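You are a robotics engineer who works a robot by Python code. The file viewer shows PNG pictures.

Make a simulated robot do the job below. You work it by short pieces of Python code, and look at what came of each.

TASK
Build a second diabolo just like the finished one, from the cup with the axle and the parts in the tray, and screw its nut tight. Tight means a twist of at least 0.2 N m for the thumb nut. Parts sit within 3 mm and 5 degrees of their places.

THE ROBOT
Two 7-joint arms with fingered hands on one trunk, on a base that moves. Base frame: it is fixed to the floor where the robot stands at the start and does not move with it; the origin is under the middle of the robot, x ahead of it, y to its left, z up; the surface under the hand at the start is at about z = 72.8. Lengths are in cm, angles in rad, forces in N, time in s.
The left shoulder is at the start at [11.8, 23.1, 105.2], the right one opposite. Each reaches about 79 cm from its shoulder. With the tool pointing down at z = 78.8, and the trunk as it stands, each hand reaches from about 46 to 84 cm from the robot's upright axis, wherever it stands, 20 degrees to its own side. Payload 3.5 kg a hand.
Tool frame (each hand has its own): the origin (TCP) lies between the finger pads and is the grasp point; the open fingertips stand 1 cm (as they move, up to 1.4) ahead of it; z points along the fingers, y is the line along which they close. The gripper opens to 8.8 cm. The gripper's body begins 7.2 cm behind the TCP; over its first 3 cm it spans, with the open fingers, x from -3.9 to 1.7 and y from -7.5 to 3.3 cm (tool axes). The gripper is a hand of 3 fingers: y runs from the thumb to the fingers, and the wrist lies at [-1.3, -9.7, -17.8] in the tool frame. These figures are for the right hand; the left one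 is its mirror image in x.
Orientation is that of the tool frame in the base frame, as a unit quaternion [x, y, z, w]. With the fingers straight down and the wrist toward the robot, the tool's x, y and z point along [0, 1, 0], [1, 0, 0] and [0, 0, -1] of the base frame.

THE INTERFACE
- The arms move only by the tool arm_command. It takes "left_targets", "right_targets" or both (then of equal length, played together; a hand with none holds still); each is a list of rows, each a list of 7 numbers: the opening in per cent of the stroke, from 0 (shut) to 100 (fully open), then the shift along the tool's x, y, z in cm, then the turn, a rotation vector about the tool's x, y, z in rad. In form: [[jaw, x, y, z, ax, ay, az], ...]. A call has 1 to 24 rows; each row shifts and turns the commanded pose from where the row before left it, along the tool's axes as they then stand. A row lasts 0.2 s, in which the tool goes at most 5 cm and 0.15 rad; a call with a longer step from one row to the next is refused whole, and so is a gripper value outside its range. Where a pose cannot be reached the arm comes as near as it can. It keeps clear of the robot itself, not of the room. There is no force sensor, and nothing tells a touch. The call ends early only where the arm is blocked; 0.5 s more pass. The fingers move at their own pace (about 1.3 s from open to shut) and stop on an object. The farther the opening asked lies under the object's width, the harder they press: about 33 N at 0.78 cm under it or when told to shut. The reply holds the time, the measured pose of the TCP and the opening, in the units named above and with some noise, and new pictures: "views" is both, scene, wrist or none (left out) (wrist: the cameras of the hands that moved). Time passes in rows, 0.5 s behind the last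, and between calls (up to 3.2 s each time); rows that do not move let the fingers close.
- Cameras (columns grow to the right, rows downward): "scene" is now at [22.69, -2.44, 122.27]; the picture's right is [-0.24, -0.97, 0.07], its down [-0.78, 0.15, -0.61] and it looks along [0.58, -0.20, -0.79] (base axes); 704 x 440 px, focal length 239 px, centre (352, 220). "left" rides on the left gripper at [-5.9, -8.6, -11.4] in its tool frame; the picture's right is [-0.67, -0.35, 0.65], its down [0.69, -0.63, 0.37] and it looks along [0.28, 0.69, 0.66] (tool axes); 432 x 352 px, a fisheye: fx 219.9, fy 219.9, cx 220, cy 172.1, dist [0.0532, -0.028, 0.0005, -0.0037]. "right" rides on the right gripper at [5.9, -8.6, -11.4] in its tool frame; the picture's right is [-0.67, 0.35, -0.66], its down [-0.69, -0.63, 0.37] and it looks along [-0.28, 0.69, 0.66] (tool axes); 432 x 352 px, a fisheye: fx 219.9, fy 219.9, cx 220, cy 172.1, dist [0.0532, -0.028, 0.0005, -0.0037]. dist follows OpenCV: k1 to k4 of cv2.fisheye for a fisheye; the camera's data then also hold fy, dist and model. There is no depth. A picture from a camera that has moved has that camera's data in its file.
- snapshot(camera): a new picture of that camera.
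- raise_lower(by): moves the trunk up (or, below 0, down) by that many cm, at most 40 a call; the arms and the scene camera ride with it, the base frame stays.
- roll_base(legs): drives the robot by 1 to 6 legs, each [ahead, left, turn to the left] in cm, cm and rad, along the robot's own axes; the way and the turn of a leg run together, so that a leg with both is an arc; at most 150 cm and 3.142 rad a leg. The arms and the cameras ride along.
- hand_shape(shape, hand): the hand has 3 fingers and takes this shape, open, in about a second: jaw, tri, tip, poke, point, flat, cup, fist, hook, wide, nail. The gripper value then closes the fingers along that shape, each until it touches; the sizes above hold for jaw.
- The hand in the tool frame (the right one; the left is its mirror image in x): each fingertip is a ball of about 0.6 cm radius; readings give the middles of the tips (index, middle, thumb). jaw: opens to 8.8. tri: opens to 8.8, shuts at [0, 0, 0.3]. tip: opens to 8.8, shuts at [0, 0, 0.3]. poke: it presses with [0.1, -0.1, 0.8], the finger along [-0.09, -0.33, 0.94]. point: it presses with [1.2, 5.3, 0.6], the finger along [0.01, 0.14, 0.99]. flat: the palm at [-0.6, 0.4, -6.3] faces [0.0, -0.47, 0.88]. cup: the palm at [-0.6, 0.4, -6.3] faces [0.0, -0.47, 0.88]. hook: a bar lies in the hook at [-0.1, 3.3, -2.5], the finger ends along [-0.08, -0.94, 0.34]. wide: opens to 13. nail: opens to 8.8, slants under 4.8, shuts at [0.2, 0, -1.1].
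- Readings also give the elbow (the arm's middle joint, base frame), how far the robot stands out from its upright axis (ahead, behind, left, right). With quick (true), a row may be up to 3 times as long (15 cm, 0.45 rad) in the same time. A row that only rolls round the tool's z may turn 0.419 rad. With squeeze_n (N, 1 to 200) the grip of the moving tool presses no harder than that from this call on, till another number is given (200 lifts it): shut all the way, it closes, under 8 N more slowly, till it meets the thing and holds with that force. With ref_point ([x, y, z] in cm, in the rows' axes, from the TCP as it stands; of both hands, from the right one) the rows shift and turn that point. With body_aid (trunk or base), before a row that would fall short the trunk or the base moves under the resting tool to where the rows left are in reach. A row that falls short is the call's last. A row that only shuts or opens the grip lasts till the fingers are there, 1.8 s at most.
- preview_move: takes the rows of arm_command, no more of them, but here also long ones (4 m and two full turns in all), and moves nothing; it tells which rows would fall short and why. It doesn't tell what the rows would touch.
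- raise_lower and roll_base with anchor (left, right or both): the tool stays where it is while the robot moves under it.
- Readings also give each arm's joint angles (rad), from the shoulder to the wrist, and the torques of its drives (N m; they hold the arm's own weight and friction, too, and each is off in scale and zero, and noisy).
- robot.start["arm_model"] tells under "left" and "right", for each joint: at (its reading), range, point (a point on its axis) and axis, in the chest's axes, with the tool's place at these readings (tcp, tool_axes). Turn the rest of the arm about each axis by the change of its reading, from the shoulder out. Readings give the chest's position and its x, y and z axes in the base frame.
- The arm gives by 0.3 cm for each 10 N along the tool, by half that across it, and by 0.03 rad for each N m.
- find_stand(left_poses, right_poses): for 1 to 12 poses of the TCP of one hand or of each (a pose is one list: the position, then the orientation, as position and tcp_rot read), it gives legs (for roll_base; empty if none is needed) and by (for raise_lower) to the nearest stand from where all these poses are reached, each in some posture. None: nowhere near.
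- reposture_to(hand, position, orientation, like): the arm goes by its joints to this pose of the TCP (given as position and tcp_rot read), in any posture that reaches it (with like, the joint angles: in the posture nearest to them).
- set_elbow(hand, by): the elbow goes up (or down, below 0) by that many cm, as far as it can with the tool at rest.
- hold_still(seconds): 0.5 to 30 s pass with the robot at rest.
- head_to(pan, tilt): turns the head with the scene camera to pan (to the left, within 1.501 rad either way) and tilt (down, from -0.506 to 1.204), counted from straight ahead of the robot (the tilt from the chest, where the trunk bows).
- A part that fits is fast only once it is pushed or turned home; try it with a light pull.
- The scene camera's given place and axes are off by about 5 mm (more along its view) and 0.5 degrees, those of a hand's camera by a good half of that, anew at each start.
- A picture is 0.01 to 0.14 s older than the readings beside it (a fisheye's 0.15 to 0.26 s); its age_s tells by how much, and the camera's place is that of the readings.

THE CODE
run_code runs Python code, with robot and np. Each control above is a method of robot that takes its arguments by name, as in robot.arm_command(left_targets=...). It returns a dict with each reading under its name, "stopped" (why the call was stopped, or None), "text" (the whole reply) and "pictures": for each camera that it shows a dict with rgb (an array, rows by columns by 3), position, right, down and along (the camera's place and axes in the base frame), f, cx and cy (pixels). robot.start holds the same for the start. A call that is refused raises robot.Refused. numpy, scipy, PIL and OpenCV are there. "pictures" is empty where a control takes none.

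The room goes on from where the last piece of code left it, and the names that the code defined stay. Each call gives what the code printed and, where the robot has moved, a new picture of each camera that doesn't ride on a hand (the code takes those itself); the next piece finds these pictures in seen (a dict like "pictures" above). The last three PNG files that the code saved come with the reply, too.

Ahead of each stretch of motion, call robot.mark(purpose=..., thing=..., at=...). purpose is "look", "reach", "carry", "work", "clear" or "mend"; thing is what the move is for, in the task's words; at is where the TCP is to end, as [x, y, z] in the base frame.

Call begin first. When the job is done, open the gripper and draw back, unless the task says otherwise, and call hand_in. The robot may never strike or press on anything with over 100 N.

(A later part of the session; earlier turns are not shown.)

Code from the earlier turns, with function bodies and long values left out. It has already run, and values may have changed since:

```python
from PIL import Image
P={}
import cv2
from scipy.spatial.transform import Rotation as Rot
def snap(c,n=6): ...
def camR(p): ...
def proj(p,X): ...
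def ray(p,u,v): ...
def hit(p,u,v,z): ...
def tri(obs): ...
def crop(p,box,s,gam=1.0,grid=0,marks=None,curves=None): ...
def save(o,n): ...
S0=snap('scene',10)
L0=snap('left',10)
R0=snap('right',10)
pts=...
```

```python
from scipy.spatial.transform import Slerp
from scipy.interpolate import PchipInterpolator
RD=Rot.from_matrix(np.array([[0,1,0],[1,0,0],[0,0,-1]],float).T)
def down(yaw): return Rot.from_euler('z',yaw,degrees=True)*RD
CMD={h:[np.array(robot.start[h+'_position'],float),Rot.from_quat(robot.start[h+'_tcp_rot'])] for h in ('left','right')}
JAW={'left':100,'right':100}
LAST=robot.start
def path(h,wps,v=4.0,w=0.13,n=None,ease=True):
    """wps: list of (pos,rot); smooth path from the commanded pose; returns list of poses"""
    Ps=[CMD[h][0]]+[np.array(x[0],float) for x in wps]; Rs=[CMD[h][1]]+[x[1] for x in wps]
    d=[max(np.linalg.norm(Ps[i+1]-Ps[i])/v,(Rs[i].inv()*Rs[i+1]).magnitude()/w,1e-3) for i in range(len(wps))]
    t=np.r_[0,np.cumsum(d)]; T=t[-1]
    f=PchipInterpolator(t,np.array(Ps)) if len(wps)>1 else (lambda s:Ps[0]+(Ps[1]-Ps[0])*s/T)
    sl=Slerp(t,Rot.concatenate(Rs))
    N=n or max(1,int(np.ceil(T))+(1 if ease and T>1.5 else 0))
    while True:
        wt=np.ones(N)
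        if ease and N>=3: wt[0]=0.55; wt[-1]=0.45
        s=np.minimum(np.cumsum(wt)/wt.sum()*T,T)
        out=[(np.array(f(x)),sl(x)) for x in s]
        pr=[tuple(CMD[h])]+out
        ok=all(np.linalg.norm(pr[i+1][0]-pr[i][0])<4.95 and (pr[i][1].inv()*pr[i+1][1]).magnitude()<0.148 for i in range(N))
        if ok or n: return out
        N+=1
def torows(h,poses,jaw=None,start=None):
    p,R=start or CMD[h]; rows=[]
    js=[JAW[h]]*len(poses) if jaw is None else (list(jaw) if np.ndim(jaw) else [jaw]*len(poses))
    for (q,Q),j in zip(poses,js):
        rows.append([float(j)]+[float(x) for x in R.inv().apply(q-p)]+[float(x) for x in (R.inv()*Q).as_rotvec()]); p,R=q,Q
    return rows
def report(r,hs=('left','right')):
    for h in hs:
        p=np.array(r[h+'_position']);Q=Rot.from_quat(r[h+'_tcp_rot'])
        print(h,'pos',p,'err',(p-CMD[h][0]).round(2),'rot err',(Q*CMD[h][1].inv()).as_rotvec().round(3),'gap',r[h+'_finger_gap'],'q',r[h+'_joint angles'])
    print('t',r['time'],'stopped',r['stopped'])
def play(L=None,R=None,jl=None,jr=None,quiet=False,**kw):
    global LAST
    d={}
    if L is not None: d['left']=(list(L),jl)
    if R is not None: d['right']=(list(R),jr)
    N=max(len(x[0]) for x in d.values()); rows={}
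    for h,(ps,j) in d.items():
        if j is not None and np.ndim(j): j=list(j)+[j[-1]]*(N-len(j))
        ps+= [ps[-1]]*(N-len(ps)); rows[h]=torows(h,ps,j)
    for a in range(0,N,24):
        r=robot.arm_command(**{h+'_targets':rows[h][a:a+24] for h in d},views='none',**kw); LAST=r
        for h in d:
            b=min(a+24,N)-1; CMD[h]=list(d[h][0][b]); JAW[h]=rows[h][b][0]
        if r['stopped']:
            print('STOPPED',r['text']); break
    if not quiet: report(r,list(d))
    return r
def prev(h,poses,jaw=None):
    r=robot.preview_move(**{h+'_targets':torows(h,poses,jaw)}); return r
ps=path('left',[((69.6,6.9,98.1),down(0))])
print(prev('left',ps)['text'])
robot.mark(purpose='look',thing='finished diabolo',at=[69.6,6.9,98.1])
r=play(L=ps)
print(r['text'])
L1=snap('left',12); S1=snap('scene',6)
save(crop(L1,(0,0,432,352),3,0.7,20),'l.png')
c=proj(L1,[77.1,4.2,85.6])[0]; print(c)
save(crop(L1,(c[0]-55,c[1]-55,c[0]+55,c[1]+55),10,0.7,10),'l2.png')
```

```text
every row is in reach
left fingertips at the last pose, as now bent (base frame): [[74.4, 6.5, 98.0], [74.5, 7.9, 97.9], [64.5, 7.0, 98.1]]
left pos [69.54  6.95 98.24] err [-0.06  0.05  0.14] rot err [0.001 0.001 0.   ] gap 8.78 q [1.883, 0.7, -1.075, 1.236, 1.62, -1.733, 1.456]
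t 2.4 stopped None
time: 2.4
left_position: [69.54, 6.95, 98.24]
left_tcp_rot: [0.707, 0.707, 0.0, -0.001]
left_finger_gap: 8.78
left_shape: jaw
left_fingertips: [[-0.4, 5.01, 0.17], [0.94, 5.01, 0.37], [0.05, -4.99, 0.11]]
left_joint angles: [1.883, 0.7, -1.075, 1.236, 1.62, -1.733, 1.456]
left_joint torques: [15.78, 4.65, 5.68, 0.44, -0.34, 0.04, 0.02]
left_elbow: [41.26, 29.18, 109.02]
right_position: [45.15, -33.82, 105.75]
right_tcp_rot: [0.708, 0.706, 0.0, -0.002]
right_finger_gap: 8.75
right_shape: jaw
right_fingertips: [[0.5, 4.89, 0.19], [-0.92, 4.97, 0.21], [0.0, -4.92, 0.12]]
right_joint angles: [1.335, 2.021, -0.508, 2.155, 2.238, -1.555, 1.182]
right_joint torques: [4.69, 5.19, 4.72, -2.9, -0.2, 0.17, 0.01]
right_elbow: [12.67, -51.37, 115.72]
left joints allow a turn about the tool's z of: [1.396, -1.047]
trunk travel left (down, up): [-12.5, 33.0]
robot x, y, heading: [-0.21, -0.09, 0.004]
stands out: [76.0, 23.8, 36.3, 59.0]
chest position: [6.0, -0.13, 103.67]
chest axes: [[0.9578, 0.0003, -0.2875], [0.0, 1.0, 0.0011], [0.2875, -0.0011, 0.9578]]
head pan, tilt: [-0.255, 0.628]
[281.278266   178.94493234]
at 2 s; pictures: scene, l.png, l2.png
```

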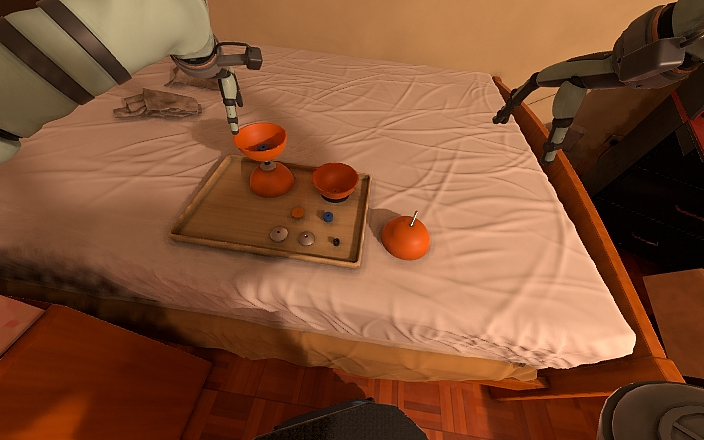

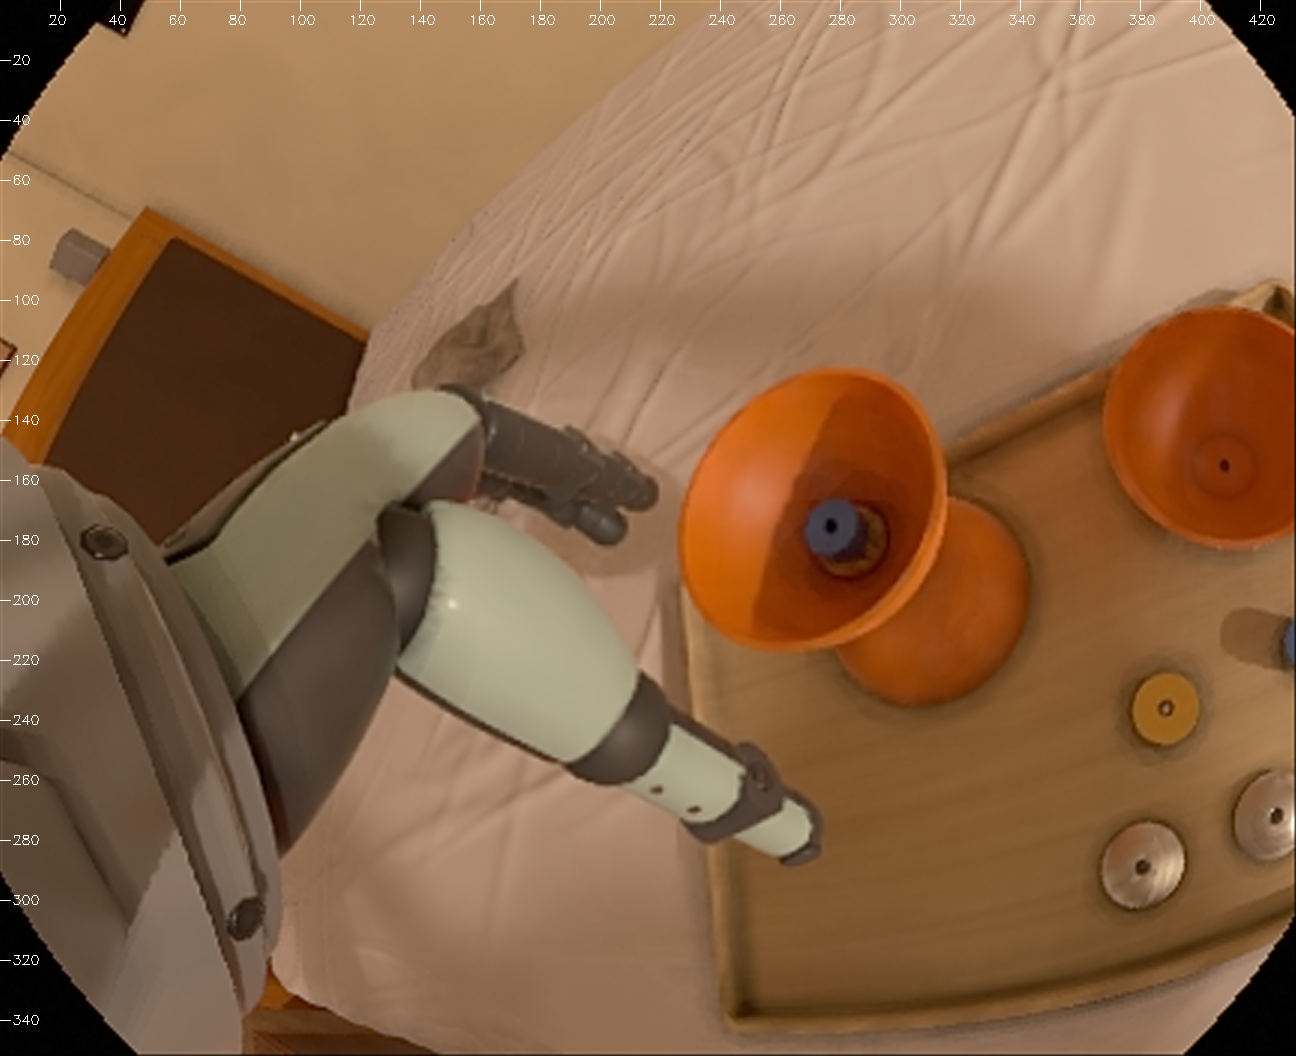

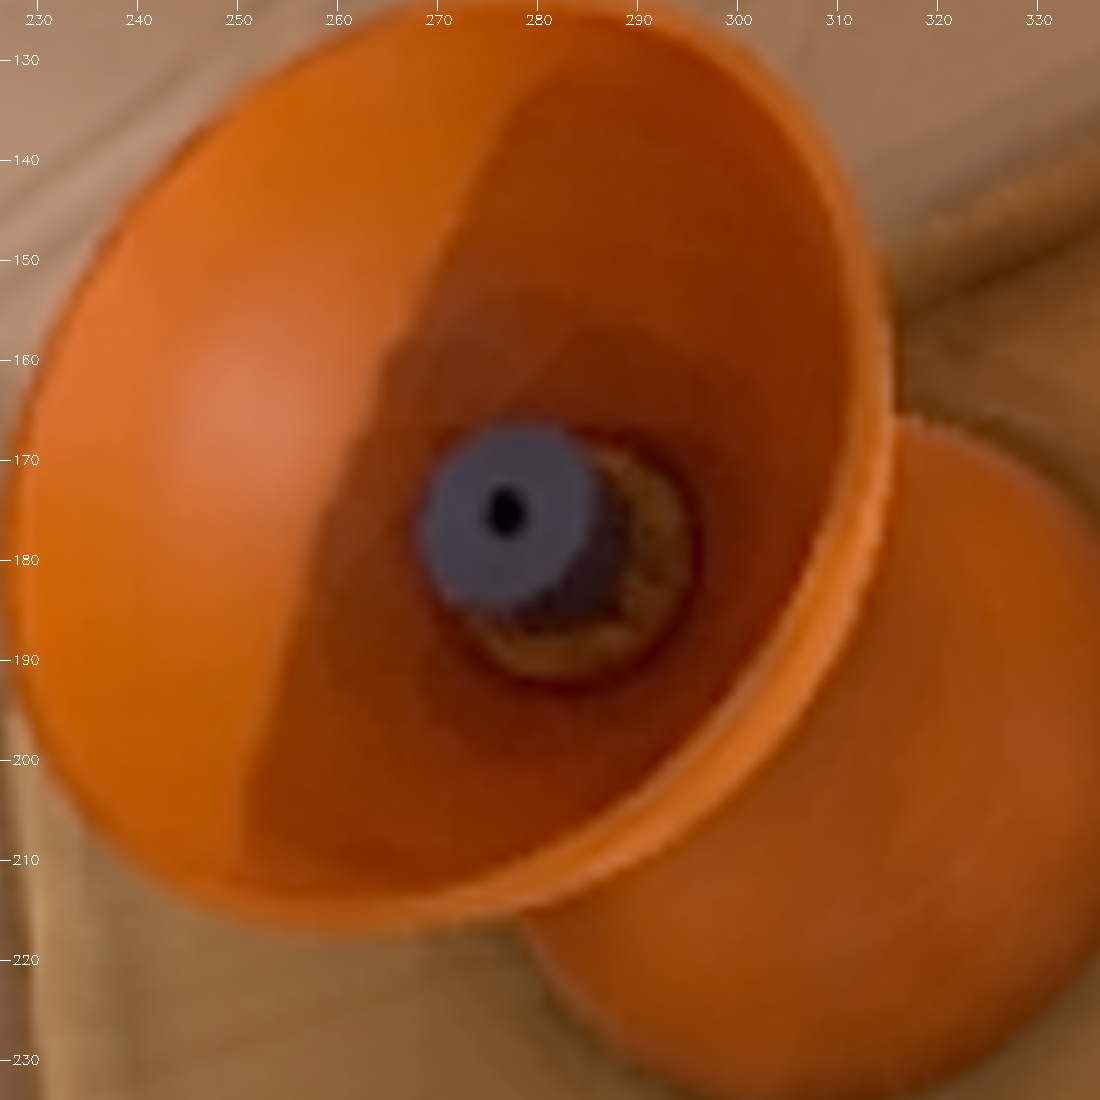

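```python
save(crop(L1,(355,205,432,312),10,0.8,5),'l.png')
save(crop(L1,(360,95,432,190),10,0.8,5),'l2.png')
save(crop(S1,(225,115,305,205),11,0.8,5),'s.png')
```

```text
at 2 s; pictures: l.png, l2.png, s.png
```

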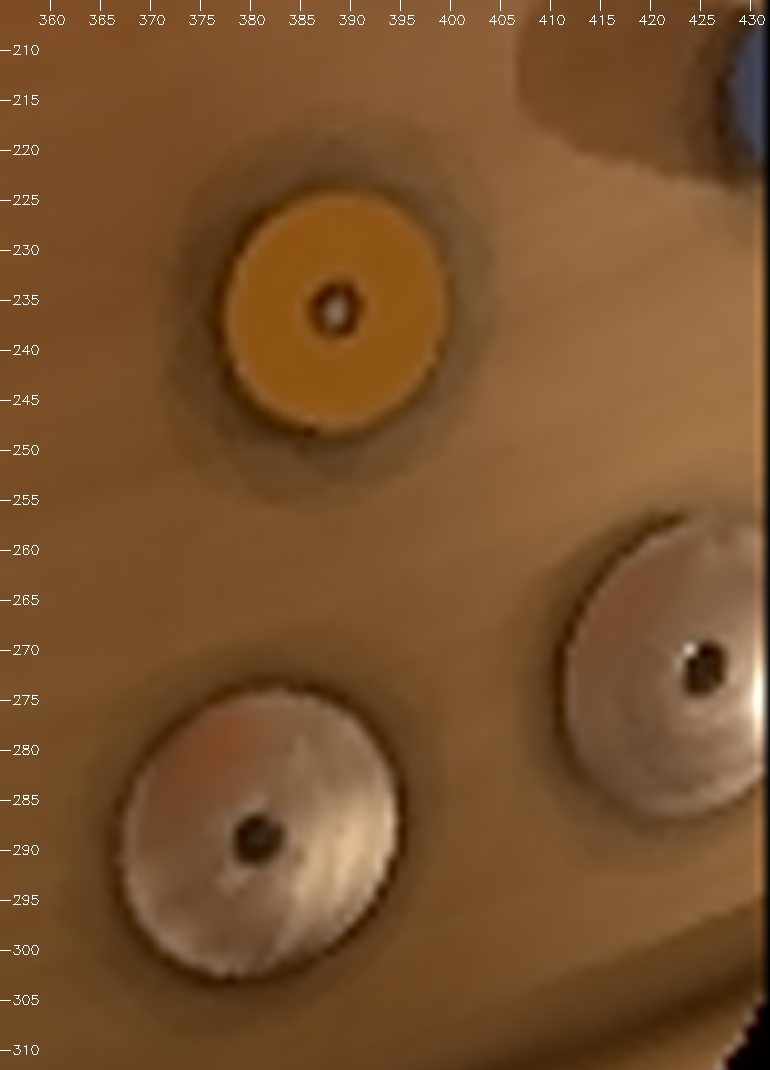

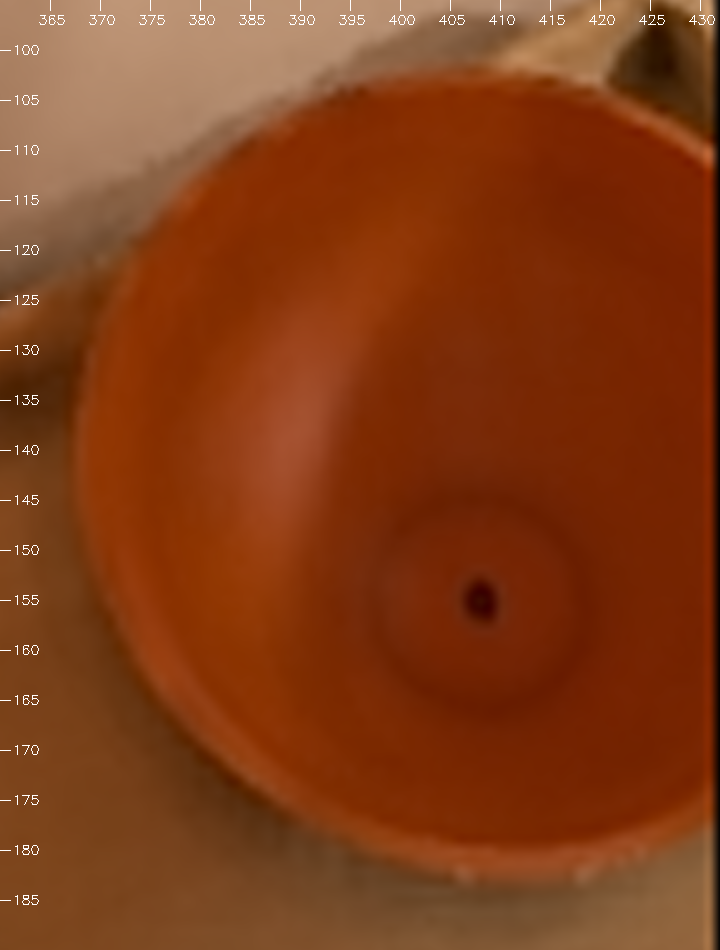

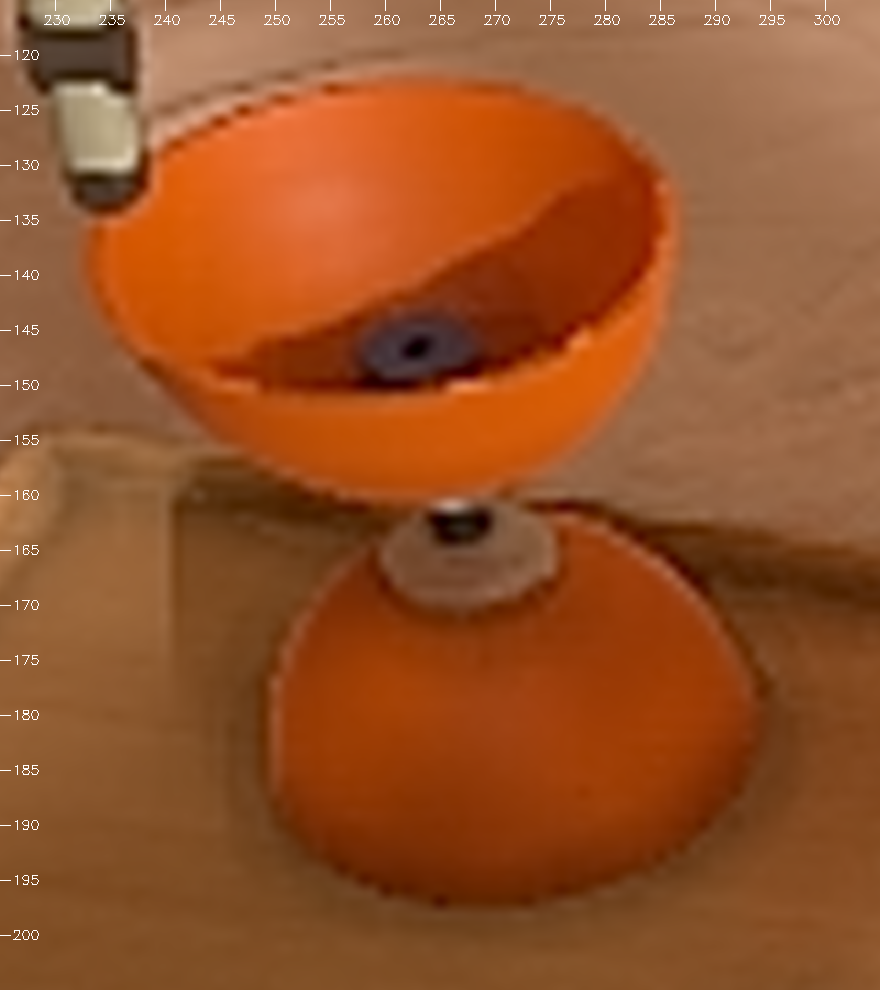

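```python
for k,o in {'coneA':[(L0,292.2,196.7),(L1,380.8,288.8)],'coneB':[(L0,324.7,182.8),(L1,425.2,271.6)],'washer':[(L0,297,160.8),(L1,388.6,236)],'cup':[(L0,315.3,109.5),(L1,408,155.1)],'fnut':[(L0,218,122.5),(L1,276.8,175.1)]}.items():
    X,e=tri(o); print(k,X.round(2),e)
ps=path('left',[((62.5,4.8,91),down(0)),((58.25,3.55,78.0),down(0))])
print(len(ps),prev('left',ps)['text'])
robot.mark(purpose='reach',thing='hub cone',at=[58.25,3.55,78.0])
r=play(L=ps,jl=np.linspace(100,70,len(ps)))
print(r['left_fingertips'])
L2=snap('left',12)
save(crop(L2,(0,0,432,352),3,0.7,20),'l.png')
c=proj(L2,[77.1,4.2,80.6])[0]; print(c)
save(crop(L2,(c[0]-35,c[1]-35,c[0]+35,c[1]+35),14,0.7,5),'l2.png')
c=proj(L2,[58.25,3.55,74.])[0]; print(c)
save(crop(L2,(c[0]-50,c[1]-70,c[0]+90,c[1]+50),9,0.7,5),'l3.png')
```

```text
coneA [58.8   3.64 74.08] [array([ 0.08, -0.08]), array([-0.11,  0.11])]
coneB [56.23 -2.82 74.18] [array([ 0.12, -0.16]), array([-0.18,  0.22])]
washer [64.18 -1.76 74.1 ] [array([ 0.  , -0.01]), array([-0.01,  0.01])]
cup [ 70.88 -12.98  73.58] [array([ 0.06, -0.17]), array([-0.11,  0.23])]
fnut [78.54  4.47 84.89] [array([ 0.07, -0.08]), array([-0.11,  0.12])]
7 every row is in reach
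left fingertips at the last pose, as now bent (base frame): [[63.1, 3.1, 77.9], [63.2, 4.5, 77.8], [53.2, 3.6, 78.0]]
left pos [58.17  3.58 78.23] err [-0.08  0.03  0.23] rot err [0.001 0.001 0.   ] gap 6.18 q [1.553, 0.712, -1.281, 1.777, 1.257, -1.688, 1.977]
t 4.4 stopped None
[[-0.46, 3.71, 0.4], [0.94, 3.65, 0.31], [-0.08, -3.74, 0.35]]
[158.22084408  98.89120922]
[260.59397306 224.51202459]
at 4 s; pictures: scene, l.png, l2.png, l3.png
```

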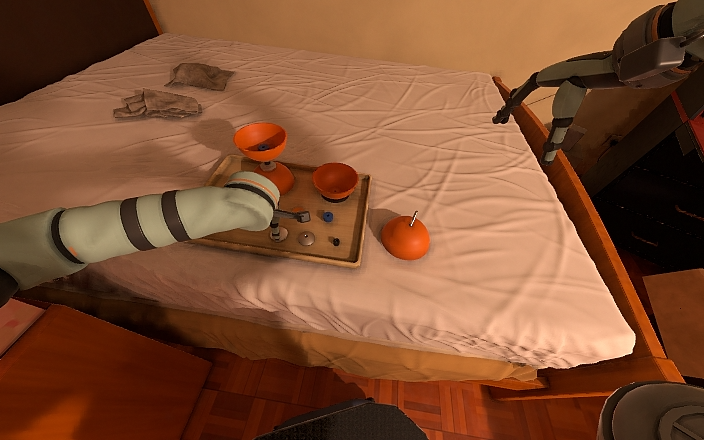

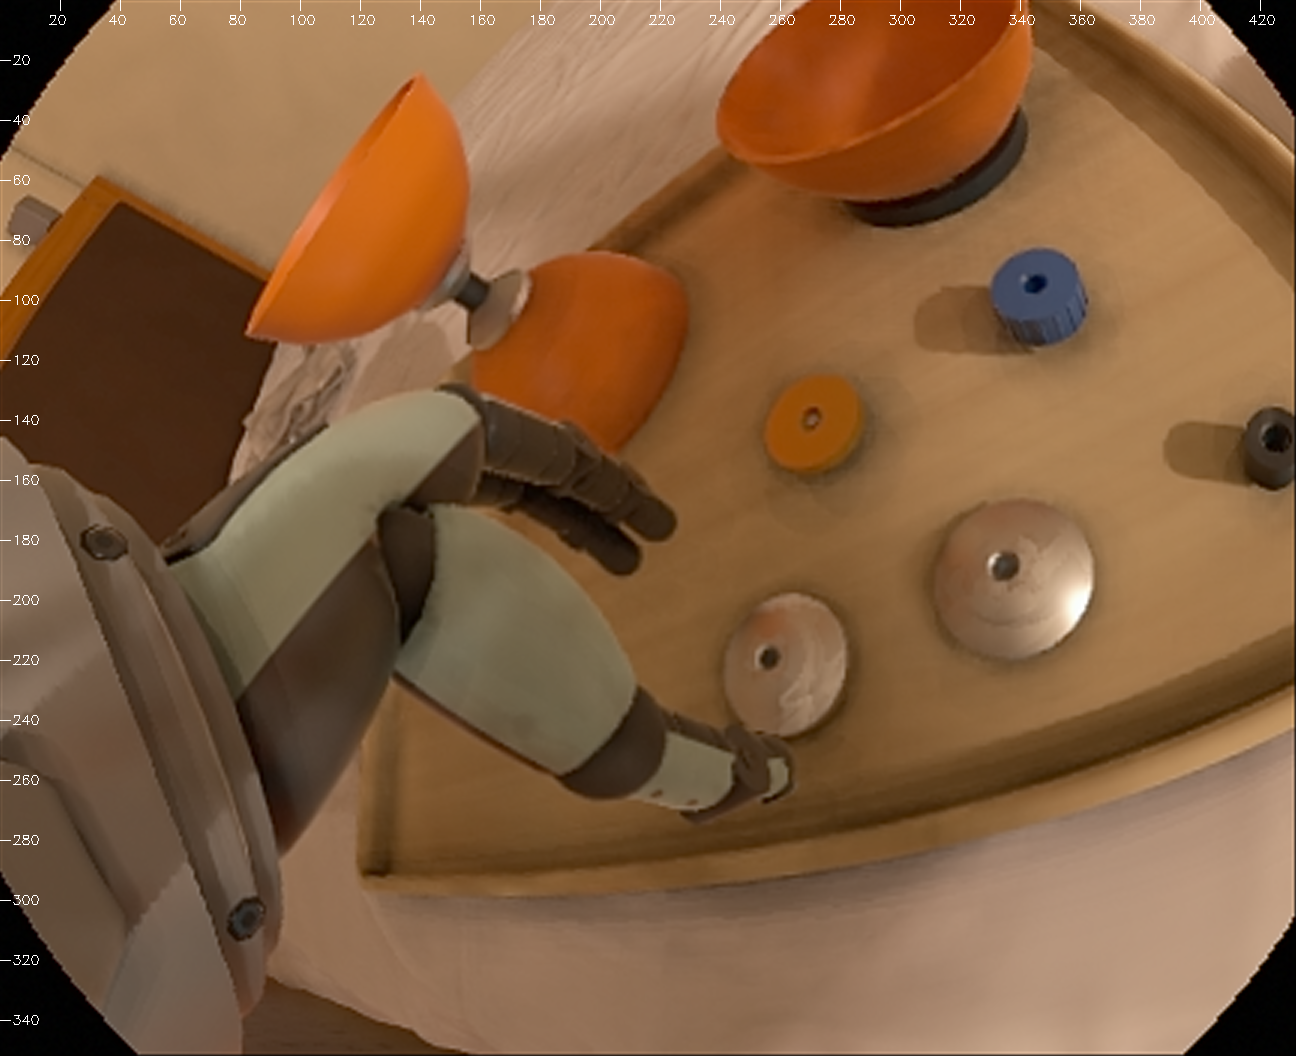

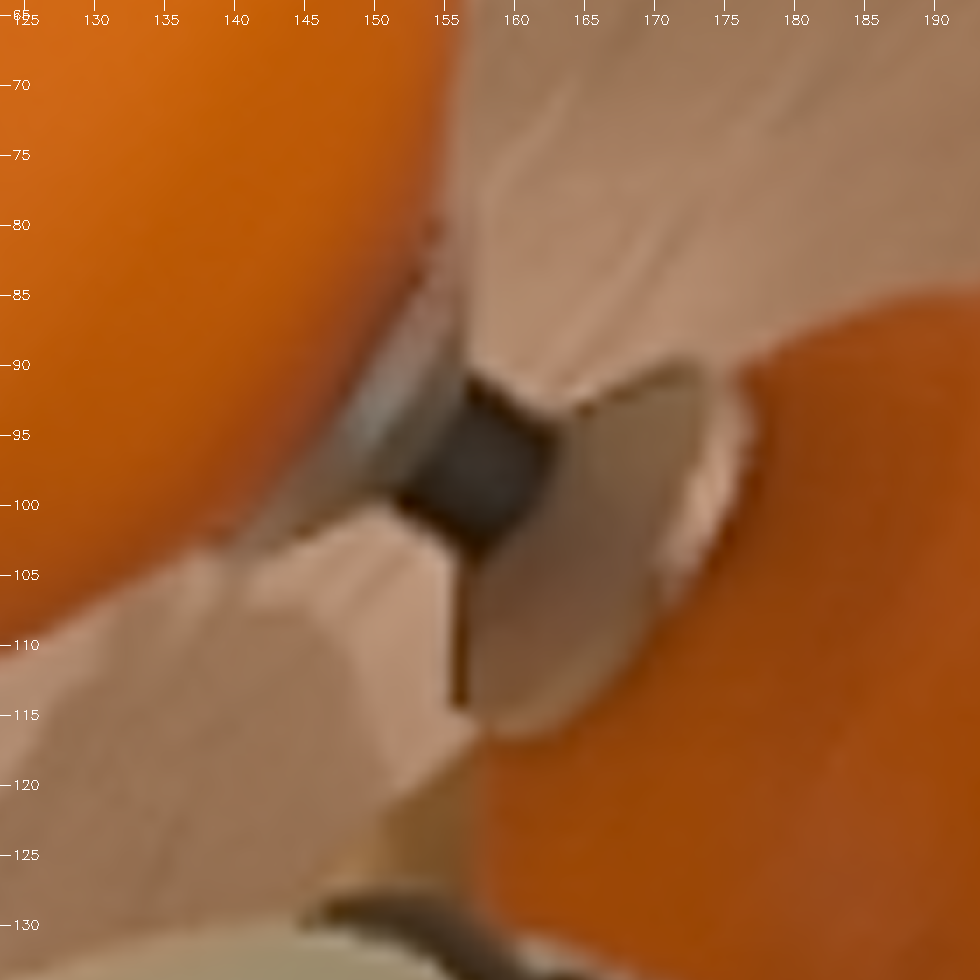

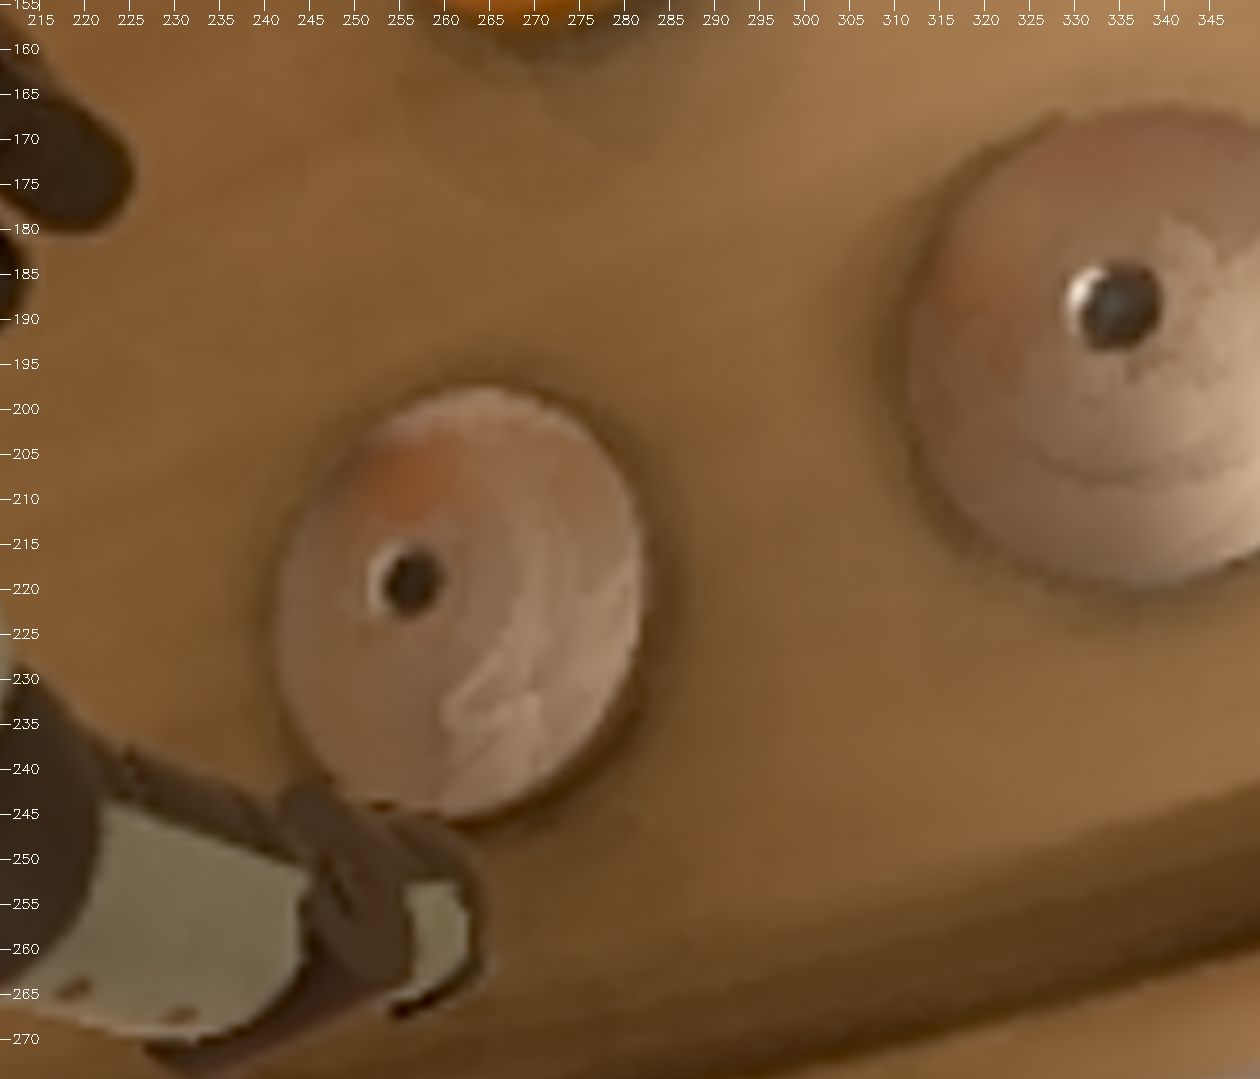

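```python
save(crop(L2,(245,70,432,230),7.5,0.8,5),'l.png')
save(crop(L2,(235,190,295,255),16,0.9,5),'l2.png')
print(proj(L2,[[58.17+3.71,3.58-0.46,78.23-0.4],[58.17+3.65,3.58+0.94,78.23-0.31],[58.17-3.74,3.58-0.08,78.23-0.35]]))
save(crop(L2,(185,145,275,280),8,0.6,5,marks=proj(L2,[[58.17+3.71,3.58-0.46,78.23-0.4],[58.17+3.65,3.58+0.94,78.23-0.31],[58.17-3.74,3.58-0.08,78.23-0.35]])),'l3.png')
```

```text
[[218.65725856 177.12533269]
 [206.86811527 188.76945747]
 [256.2583262  259.8300367 ]]
at 4 s; pictures: l.png, l2.png, l3.png
```

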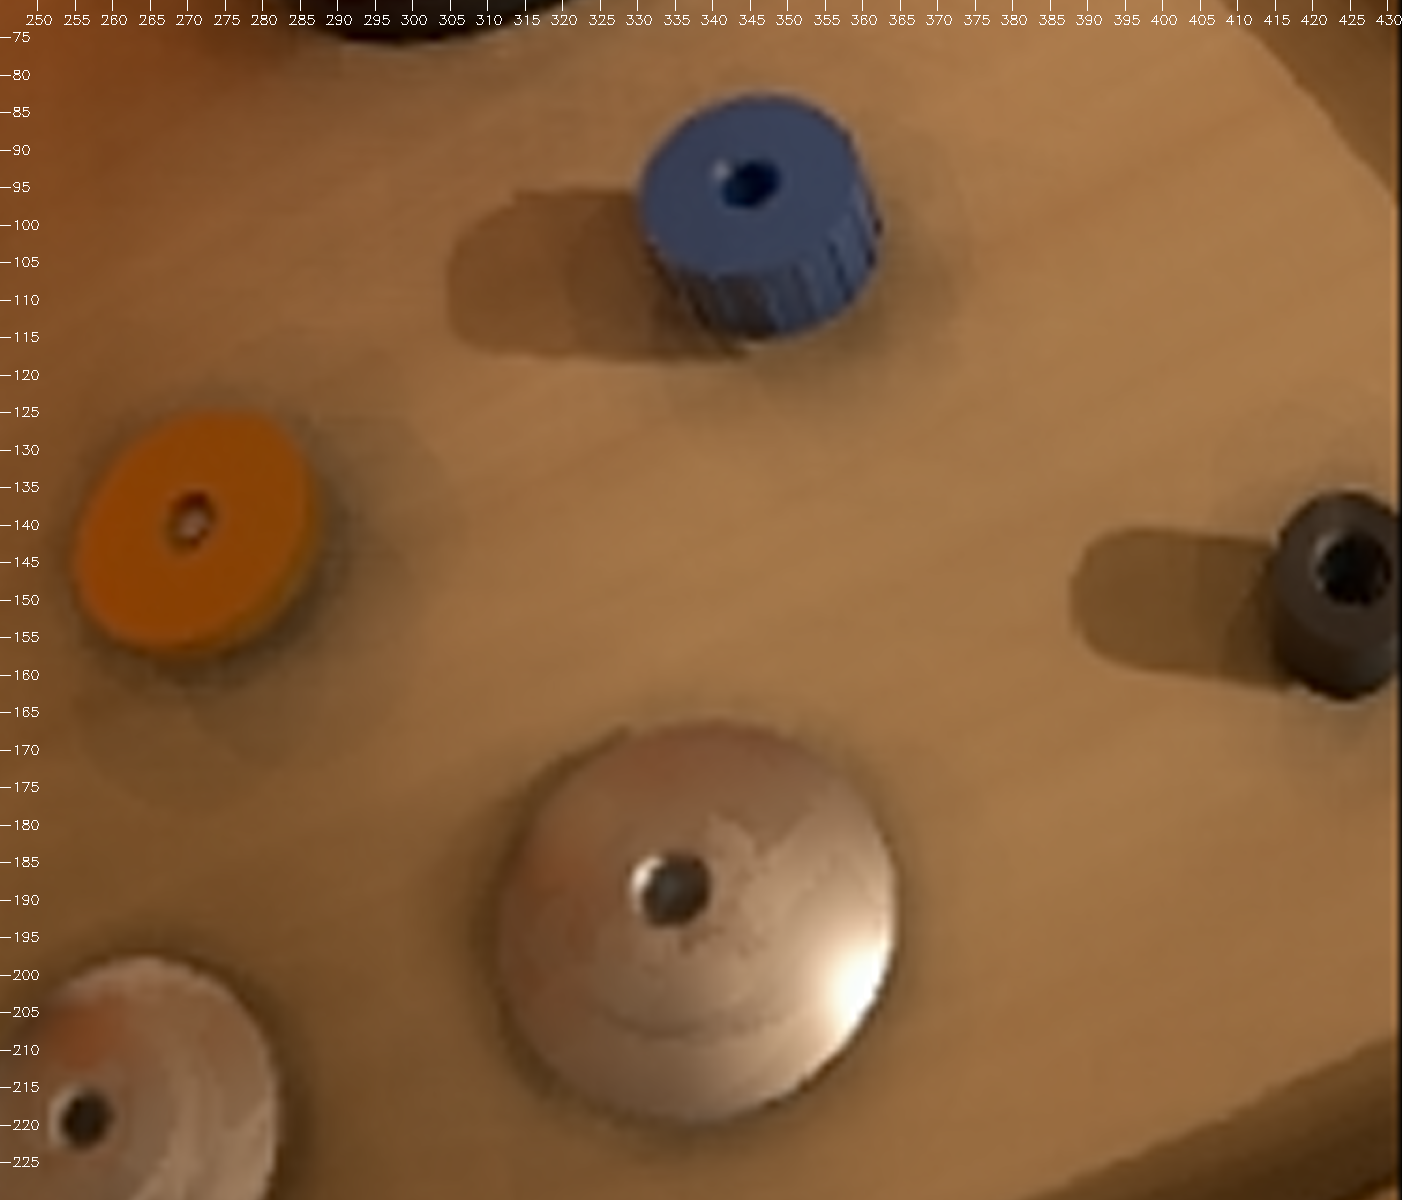

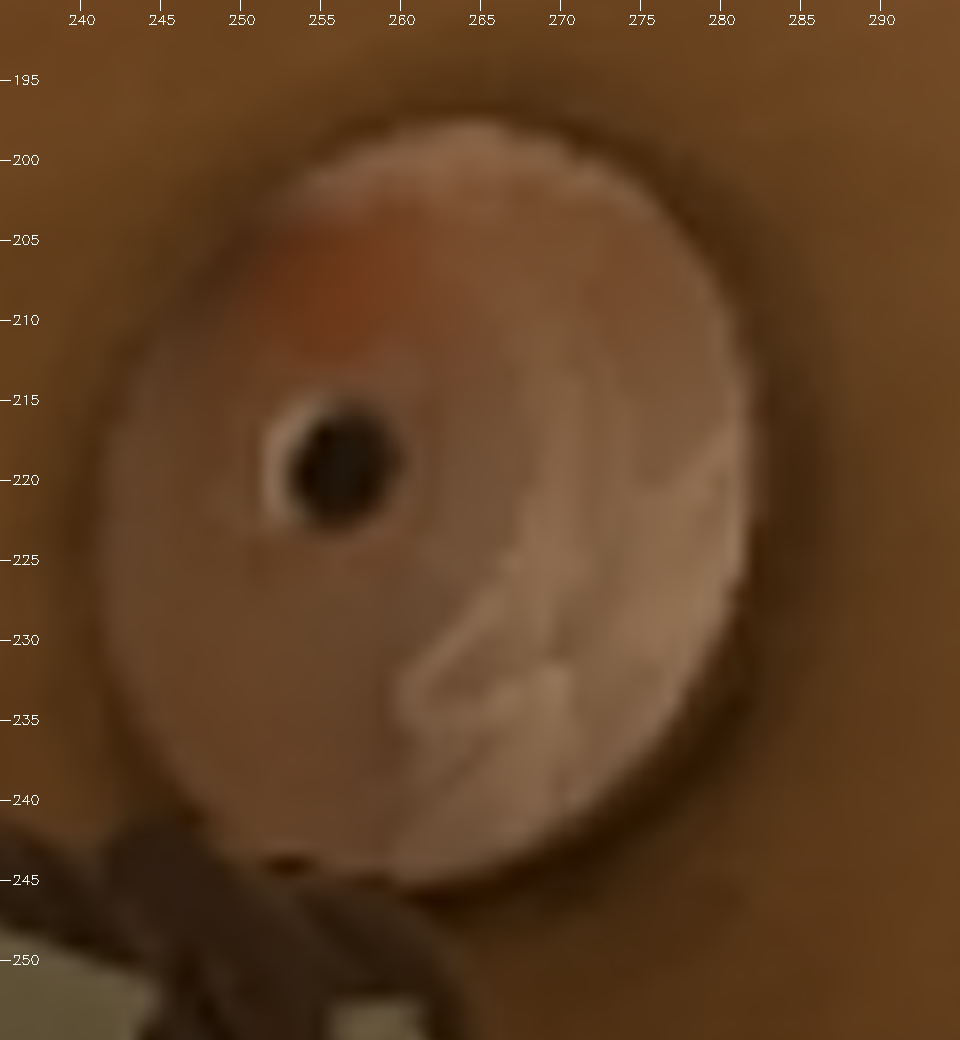

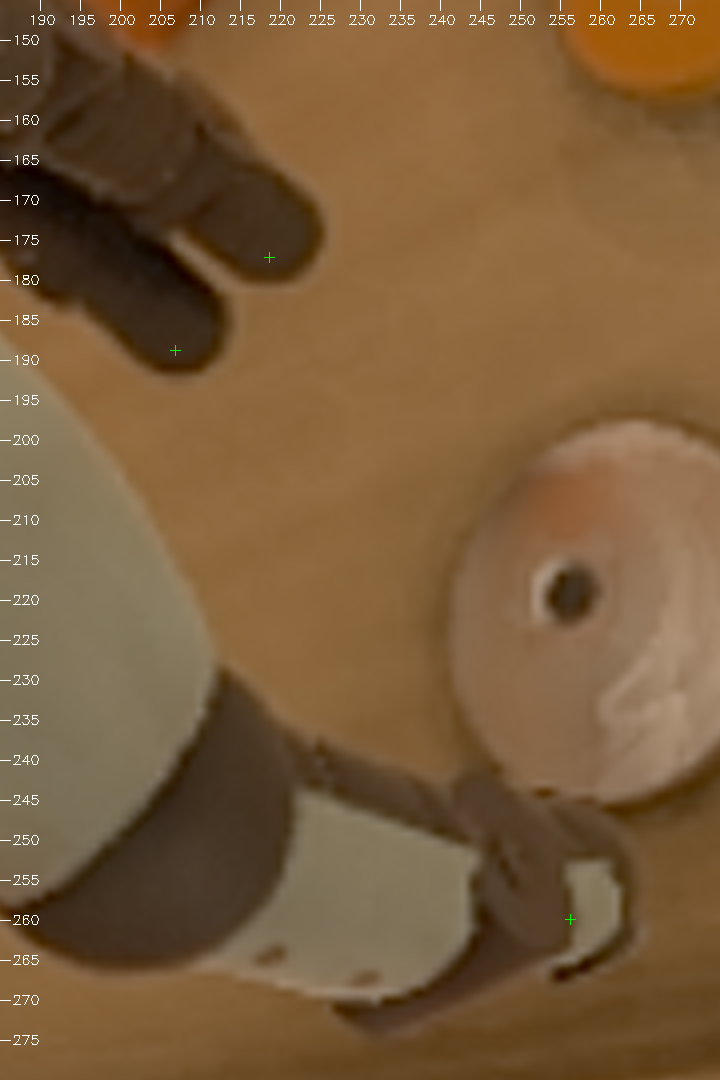

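```python
r=robot.snapshot(camera='left'); print(r.keys()); print(r['text'][:600])
save(crop(R0,(155,140,265,305),6,0.6,5),'r.png')
save(crop(L0,(185,145,285,295),7,0.6,5),'l.png')
R2=snap('right',12); S2=snap('scene',6)
save(crop(R2,(0,0,200,260),5,0.7,10),'r2.png')
```

```text
dict_keys(['stopped', 'text', 'taken', 'pictures'])
taken
at 4 s; pictures: r.png, l.png, r2.png
```

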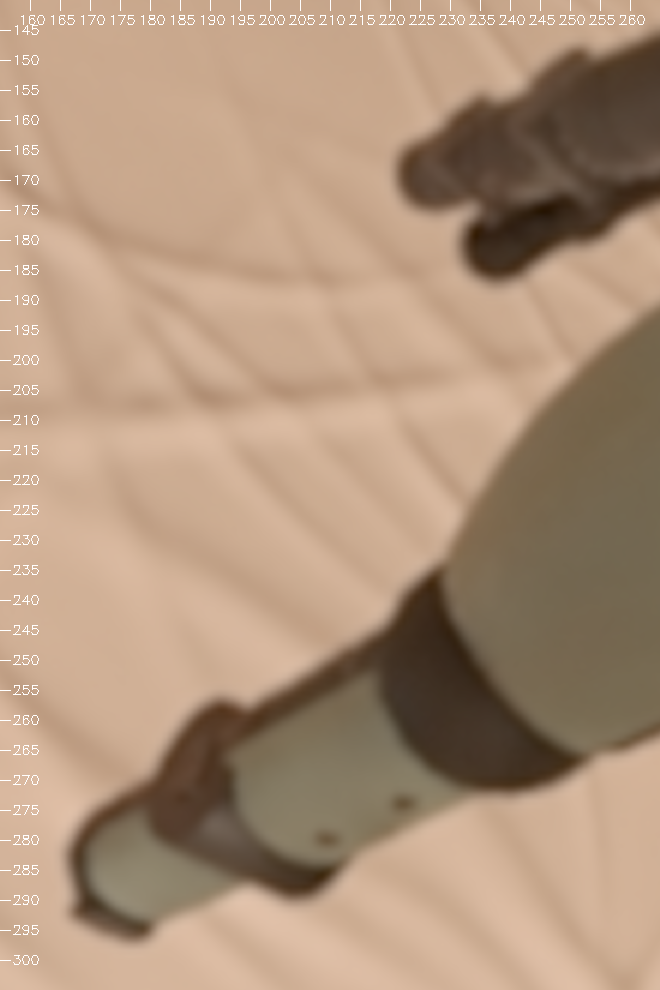

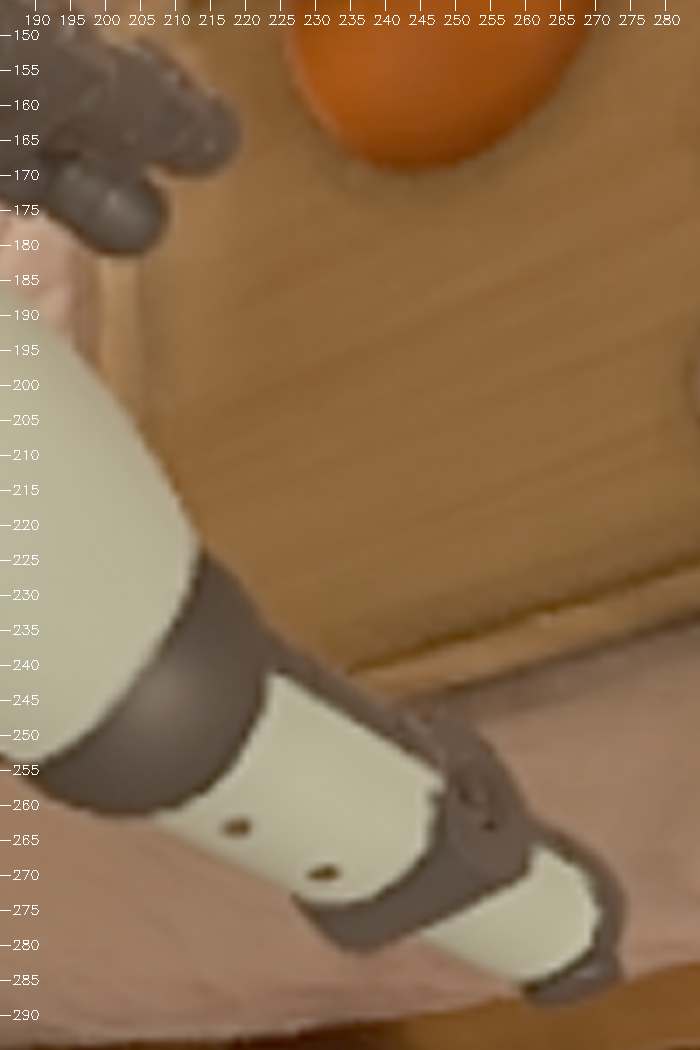

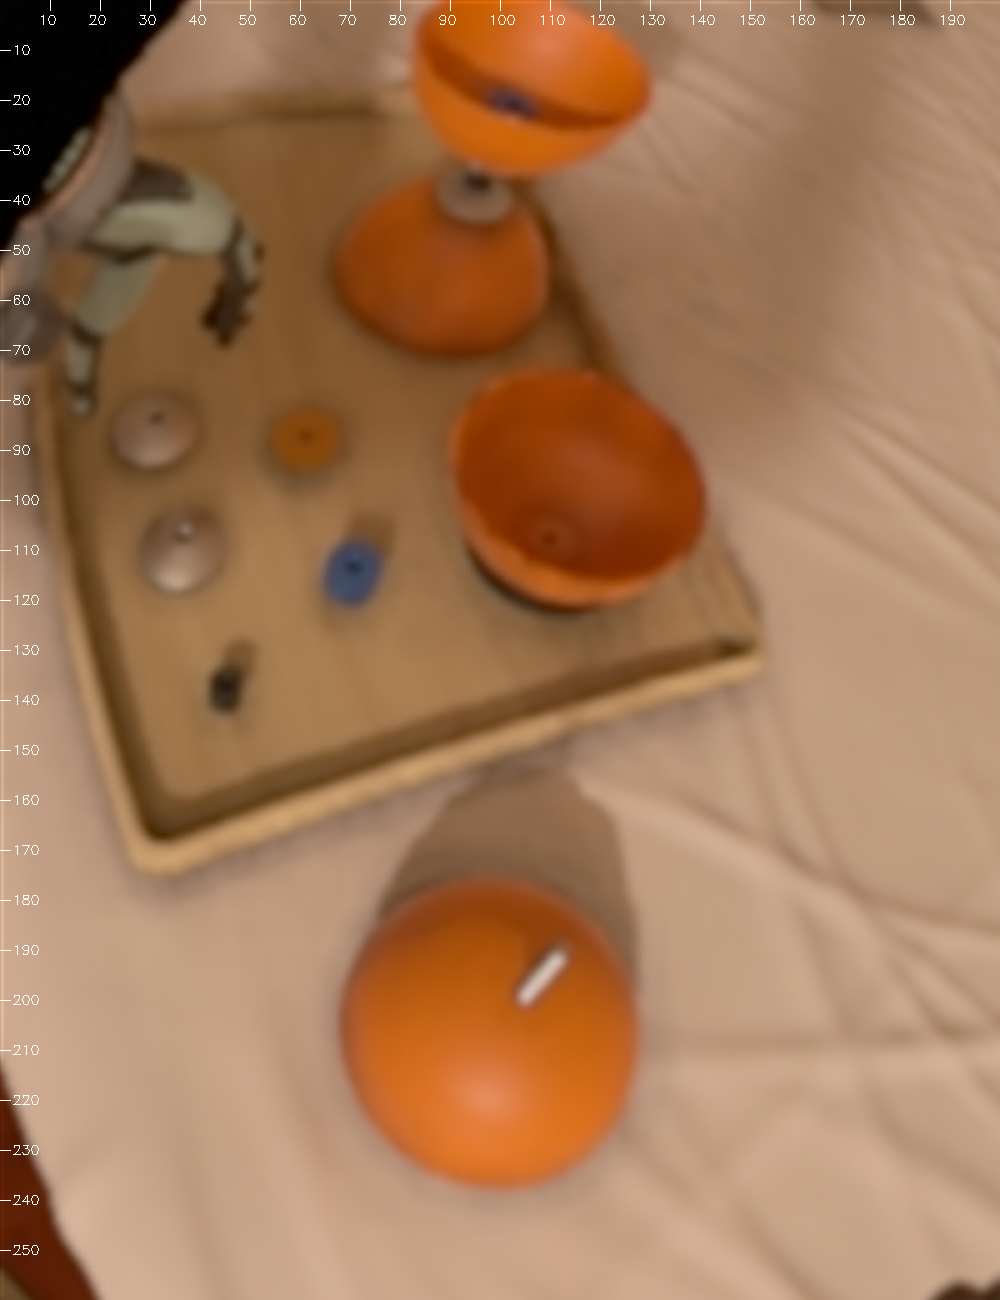

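```python
from scipy.optimize import least_squares
CAL={'left':np.zeros(6),'right':np.zeros(6),'scene':np.zeros(6)}
# nominal mounts (tool frame) from the start readings
MNT={}
for h,p in (('left',L0),('right',R0)):
    q=robot.start['pictures'][h]
    T=Rot.from_quat(robot.start[h+'_tcp_rot']); t=np.array(robot.start[h+'_position'])
    MNT[h]=(T.inv().apply(np.array(q['position'])-t),T.inv().as_matrix()@camR(q)); print(h,MNT[h][0].round(3),MNT[h][1].round(4))
for p,c in ((L0,'left'),(L1,'left'),(L2,'left'),(R0,'right'),(R2,'right'),(S0,'scene'),(S1,'scene'),(S2,'scene')): p['cam']=c
_snap=snap
def snap(c,n=10):
    p=_snap(c,n); p['cam']=c; return p
def cor(p,cal=None,ex=None):
    c=(CAL if cal is None else cal)[p['cam']].copy()
    if ex is not None: c=c+ex
    R=camR(p); q=dict(p); q['position']=p['position']+R@c[:3]; R2_=R@Rot.from_rotvec(c[3:]).as_matrix()
    q['right'],q['down'],q['along']=R2_.T; return q
def toolpose(p):
    m,M=MNT[p['cam']]; T=camR(p)@M.T; return p['position']-T@m,Rot.from_matrix(T)
def t2w(p,x):
    t,T=toolpose(p); return t+T.apply(x)
def w2t(p,X):
    t,T=toolpose(p); return T.inv().apply(np.array(X)-t)
VIEWS={'L0':L0,'L1':L1,'L2':L2,'R0':R0,'S0':S0}
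OBS=[]
for k,(l,r_,s) in pts.items():
    OBS+=[('L0',k,*l,0.4),('R0',k,*r_,0.5),('S0',k,*s,0.5)]
OBS+=[('L1','coneA',380.8,288.8,.4),('L1','coneB',425.2,271.6,.4),('L1','washer',388.6,236,.3),('L1','cuphole',408,155.1,.4),('L1','fnut',276.8,175.1,.4),
('L2','coneA',255.8,218.9,.4),('L2','coneB',334.3,188.3,.4),('L2','washer',270.5,139.4,.4),('L2','nut',344.8,94.4,.4),('L2','spacer',425.2,145.7,.4)]
TOBS=[('L0',[-0.45,4.97,0.19],212.7,163.5,1.0),('L0',[0.93,5.0,0.33],202.3,174.8,1.0),('L2',[-0.46,3.71,0.4],218.3,173.3,1.0),('L2',[0.94,3.65,0.31],206.5,185,1.0),
('R0',[0.5,4.89,0.19],228,168.4,1.0),('R0',[-0.92,4.97,0.24],238.4,180,1.0),('L0',[0.05,-4.99,0.11],264.5,277,2.5),('R0',[0,-4.92,0.12],177,284,2.5)]
PT={}
def BA(verbose=True):
    names=sorted({o[1] for o in OBS}); vs=list(VIEWS)
    for n in names:
        if n not in PT: PT[n]=tri([(cor(VIEWS[o[0]]),o[2],o[3]) for o in OBS if o[1]==n])[0]
    cams=['left','right','scene']
    x0=np.r_[np.concatenate([CAL[c] for c in cams]),np.zeros(6*len(vs)),np.concatenate([PT[n] for n in names])]
    sp={'left':np.r_[[.25]*3,[.005]*3],'right':np.r_[[.25]*3,[.005]*3],'scene':np.r_[.5,.5,.8,[.009]*3]}
    sv=np.r_[[.03]*3,[.0012]*3]
    def f(x,ret=False):
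        cal={c:x[6*i:6*i+6] for i,c in enumerate(cams)}
        ex={v:x[18+6*i:24+6*i] for i,v in enumerate(vs)}; o=18+6*len(vs)
        X={n:x[o+3*i:o+3*i+3] for i,n in enumerate(names)}
        cv={v:cor(VIEWS[v],cal,ex[v]) for v in vs}; cv0={v:cor(VIEWS[v],cal) for v in {t[0] for t in TOBS}}
        res=[cal[c]/sp[c] for c in cams]+[ex[v]/sv for v in vs]
        e1=[(proj(cv[v],X[n])[0]-[u,w]) for v,n,u,w,s in OBS]; e2=[(proj(cv0[v],t2w(VIEWS[v],t))[0]-[u,w]) for v,t,u,w,s in TOBS]
        if ret: return cal,X,e1,e2
        return np.concatenate(res+[e/o_[4] for e,o_ in zip(e1,OBS)]+[e/o_[4] for e,o_ in zip(e2,TOBS)])
    s=least_squares(f,x0,x_scale='jac',max_nfev=15); cal,X,e1,e2=f(s.x,True); CAL.update(cal); PT.update(X)
    C=np.sqrt(np.diag(np.linalg.inv(s.jac.T@s.jac))); o=18+6*len(vs)
    if verbose:
        for i,c in enumerate(cams): print(c,CAL[c].round(4),C[6*i:6*i+6].round(4))
        for i,n in enumerate(names): print(n,PT[n].round(2),C[o+3*i:o+3*i+3].round(2))
        print('big res',[(o_[0],o_[1],e.round(1)) for e,o_ in zip(e1,OBS) if np.abs(e).max()>1.6*o_[4]]); print('tips',[e.round(1) for e in e2]); print('cost',s.cost)
BA()
```

```text
left [ -5.91  -8.52 -11.31] [[-0.6698  0.6851  0.2864]
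 [-0.3486 -0.6306  0.6934]
 [ 0.6557  0.3646  0.6612]]
right [  5.902  -8.663 -11.529] [[-0.6694 -0.6865 -0.284 ]
 [ 0.3483 -0.6276  0.6962]
 [-0.6562  0.3671  0.6593]]
left [-0.1343  0.2048  0.1843  0.0019 -0.0006 -0.0009] [0.0577 0.0599 0.1571 0.0025 0.0025 0.0023]
right [-1.020e-02 -2.359e-01  4.375e-01 -8.000e-04  1.200e-03  3.000e-04] [0.0827 0.0884 0.1547 0.0035 0.0032 0.0025]
scene [ 0.1256 -0.0893 -1.313   0.0063 -0.0033  0.0036] [0.3466 0.3219 0.2293 0.0054 0.0056 0.0038]
axbase [ 51.82 -27.63  77.54] [0.17 0.11 0.29]
axtip [ 51.91 -27.62  83.03] [0.16 0.1  0.25]
coneA [58.93  3.87 74.06] [0.14 0.09 0.17]
coneB [56.35 -2.58 74.09] [0.13 0.08 0.19]
cuphole [ 71.04 -12.8   73.41] [0.18 0.1  0.22]
fnut [78.49  4.69 84.97] [0.21 0.09 0.21]
nut [61.43 -8.97 74.42] [0.17 0.09 0.2 ]
spacer [53.59 -9.62 73.73] [0.13 0.09 0.19]
washer [64.29 -1.52 74.07] [0.14 0.08 0.16]
big res []
tips [array([-0.8, -0.3]), array([0., 0.]), array([0.6, 0.3]), array([0.4, 0.4]), array([-0.4,  0.4]), array([ 0.1, -0.1]), array([-2. , -1.6]), array([ 1.1, -3.2])]
cost 11.769084722884486
at 4 s; pictures: none, as the robot has not moved
```

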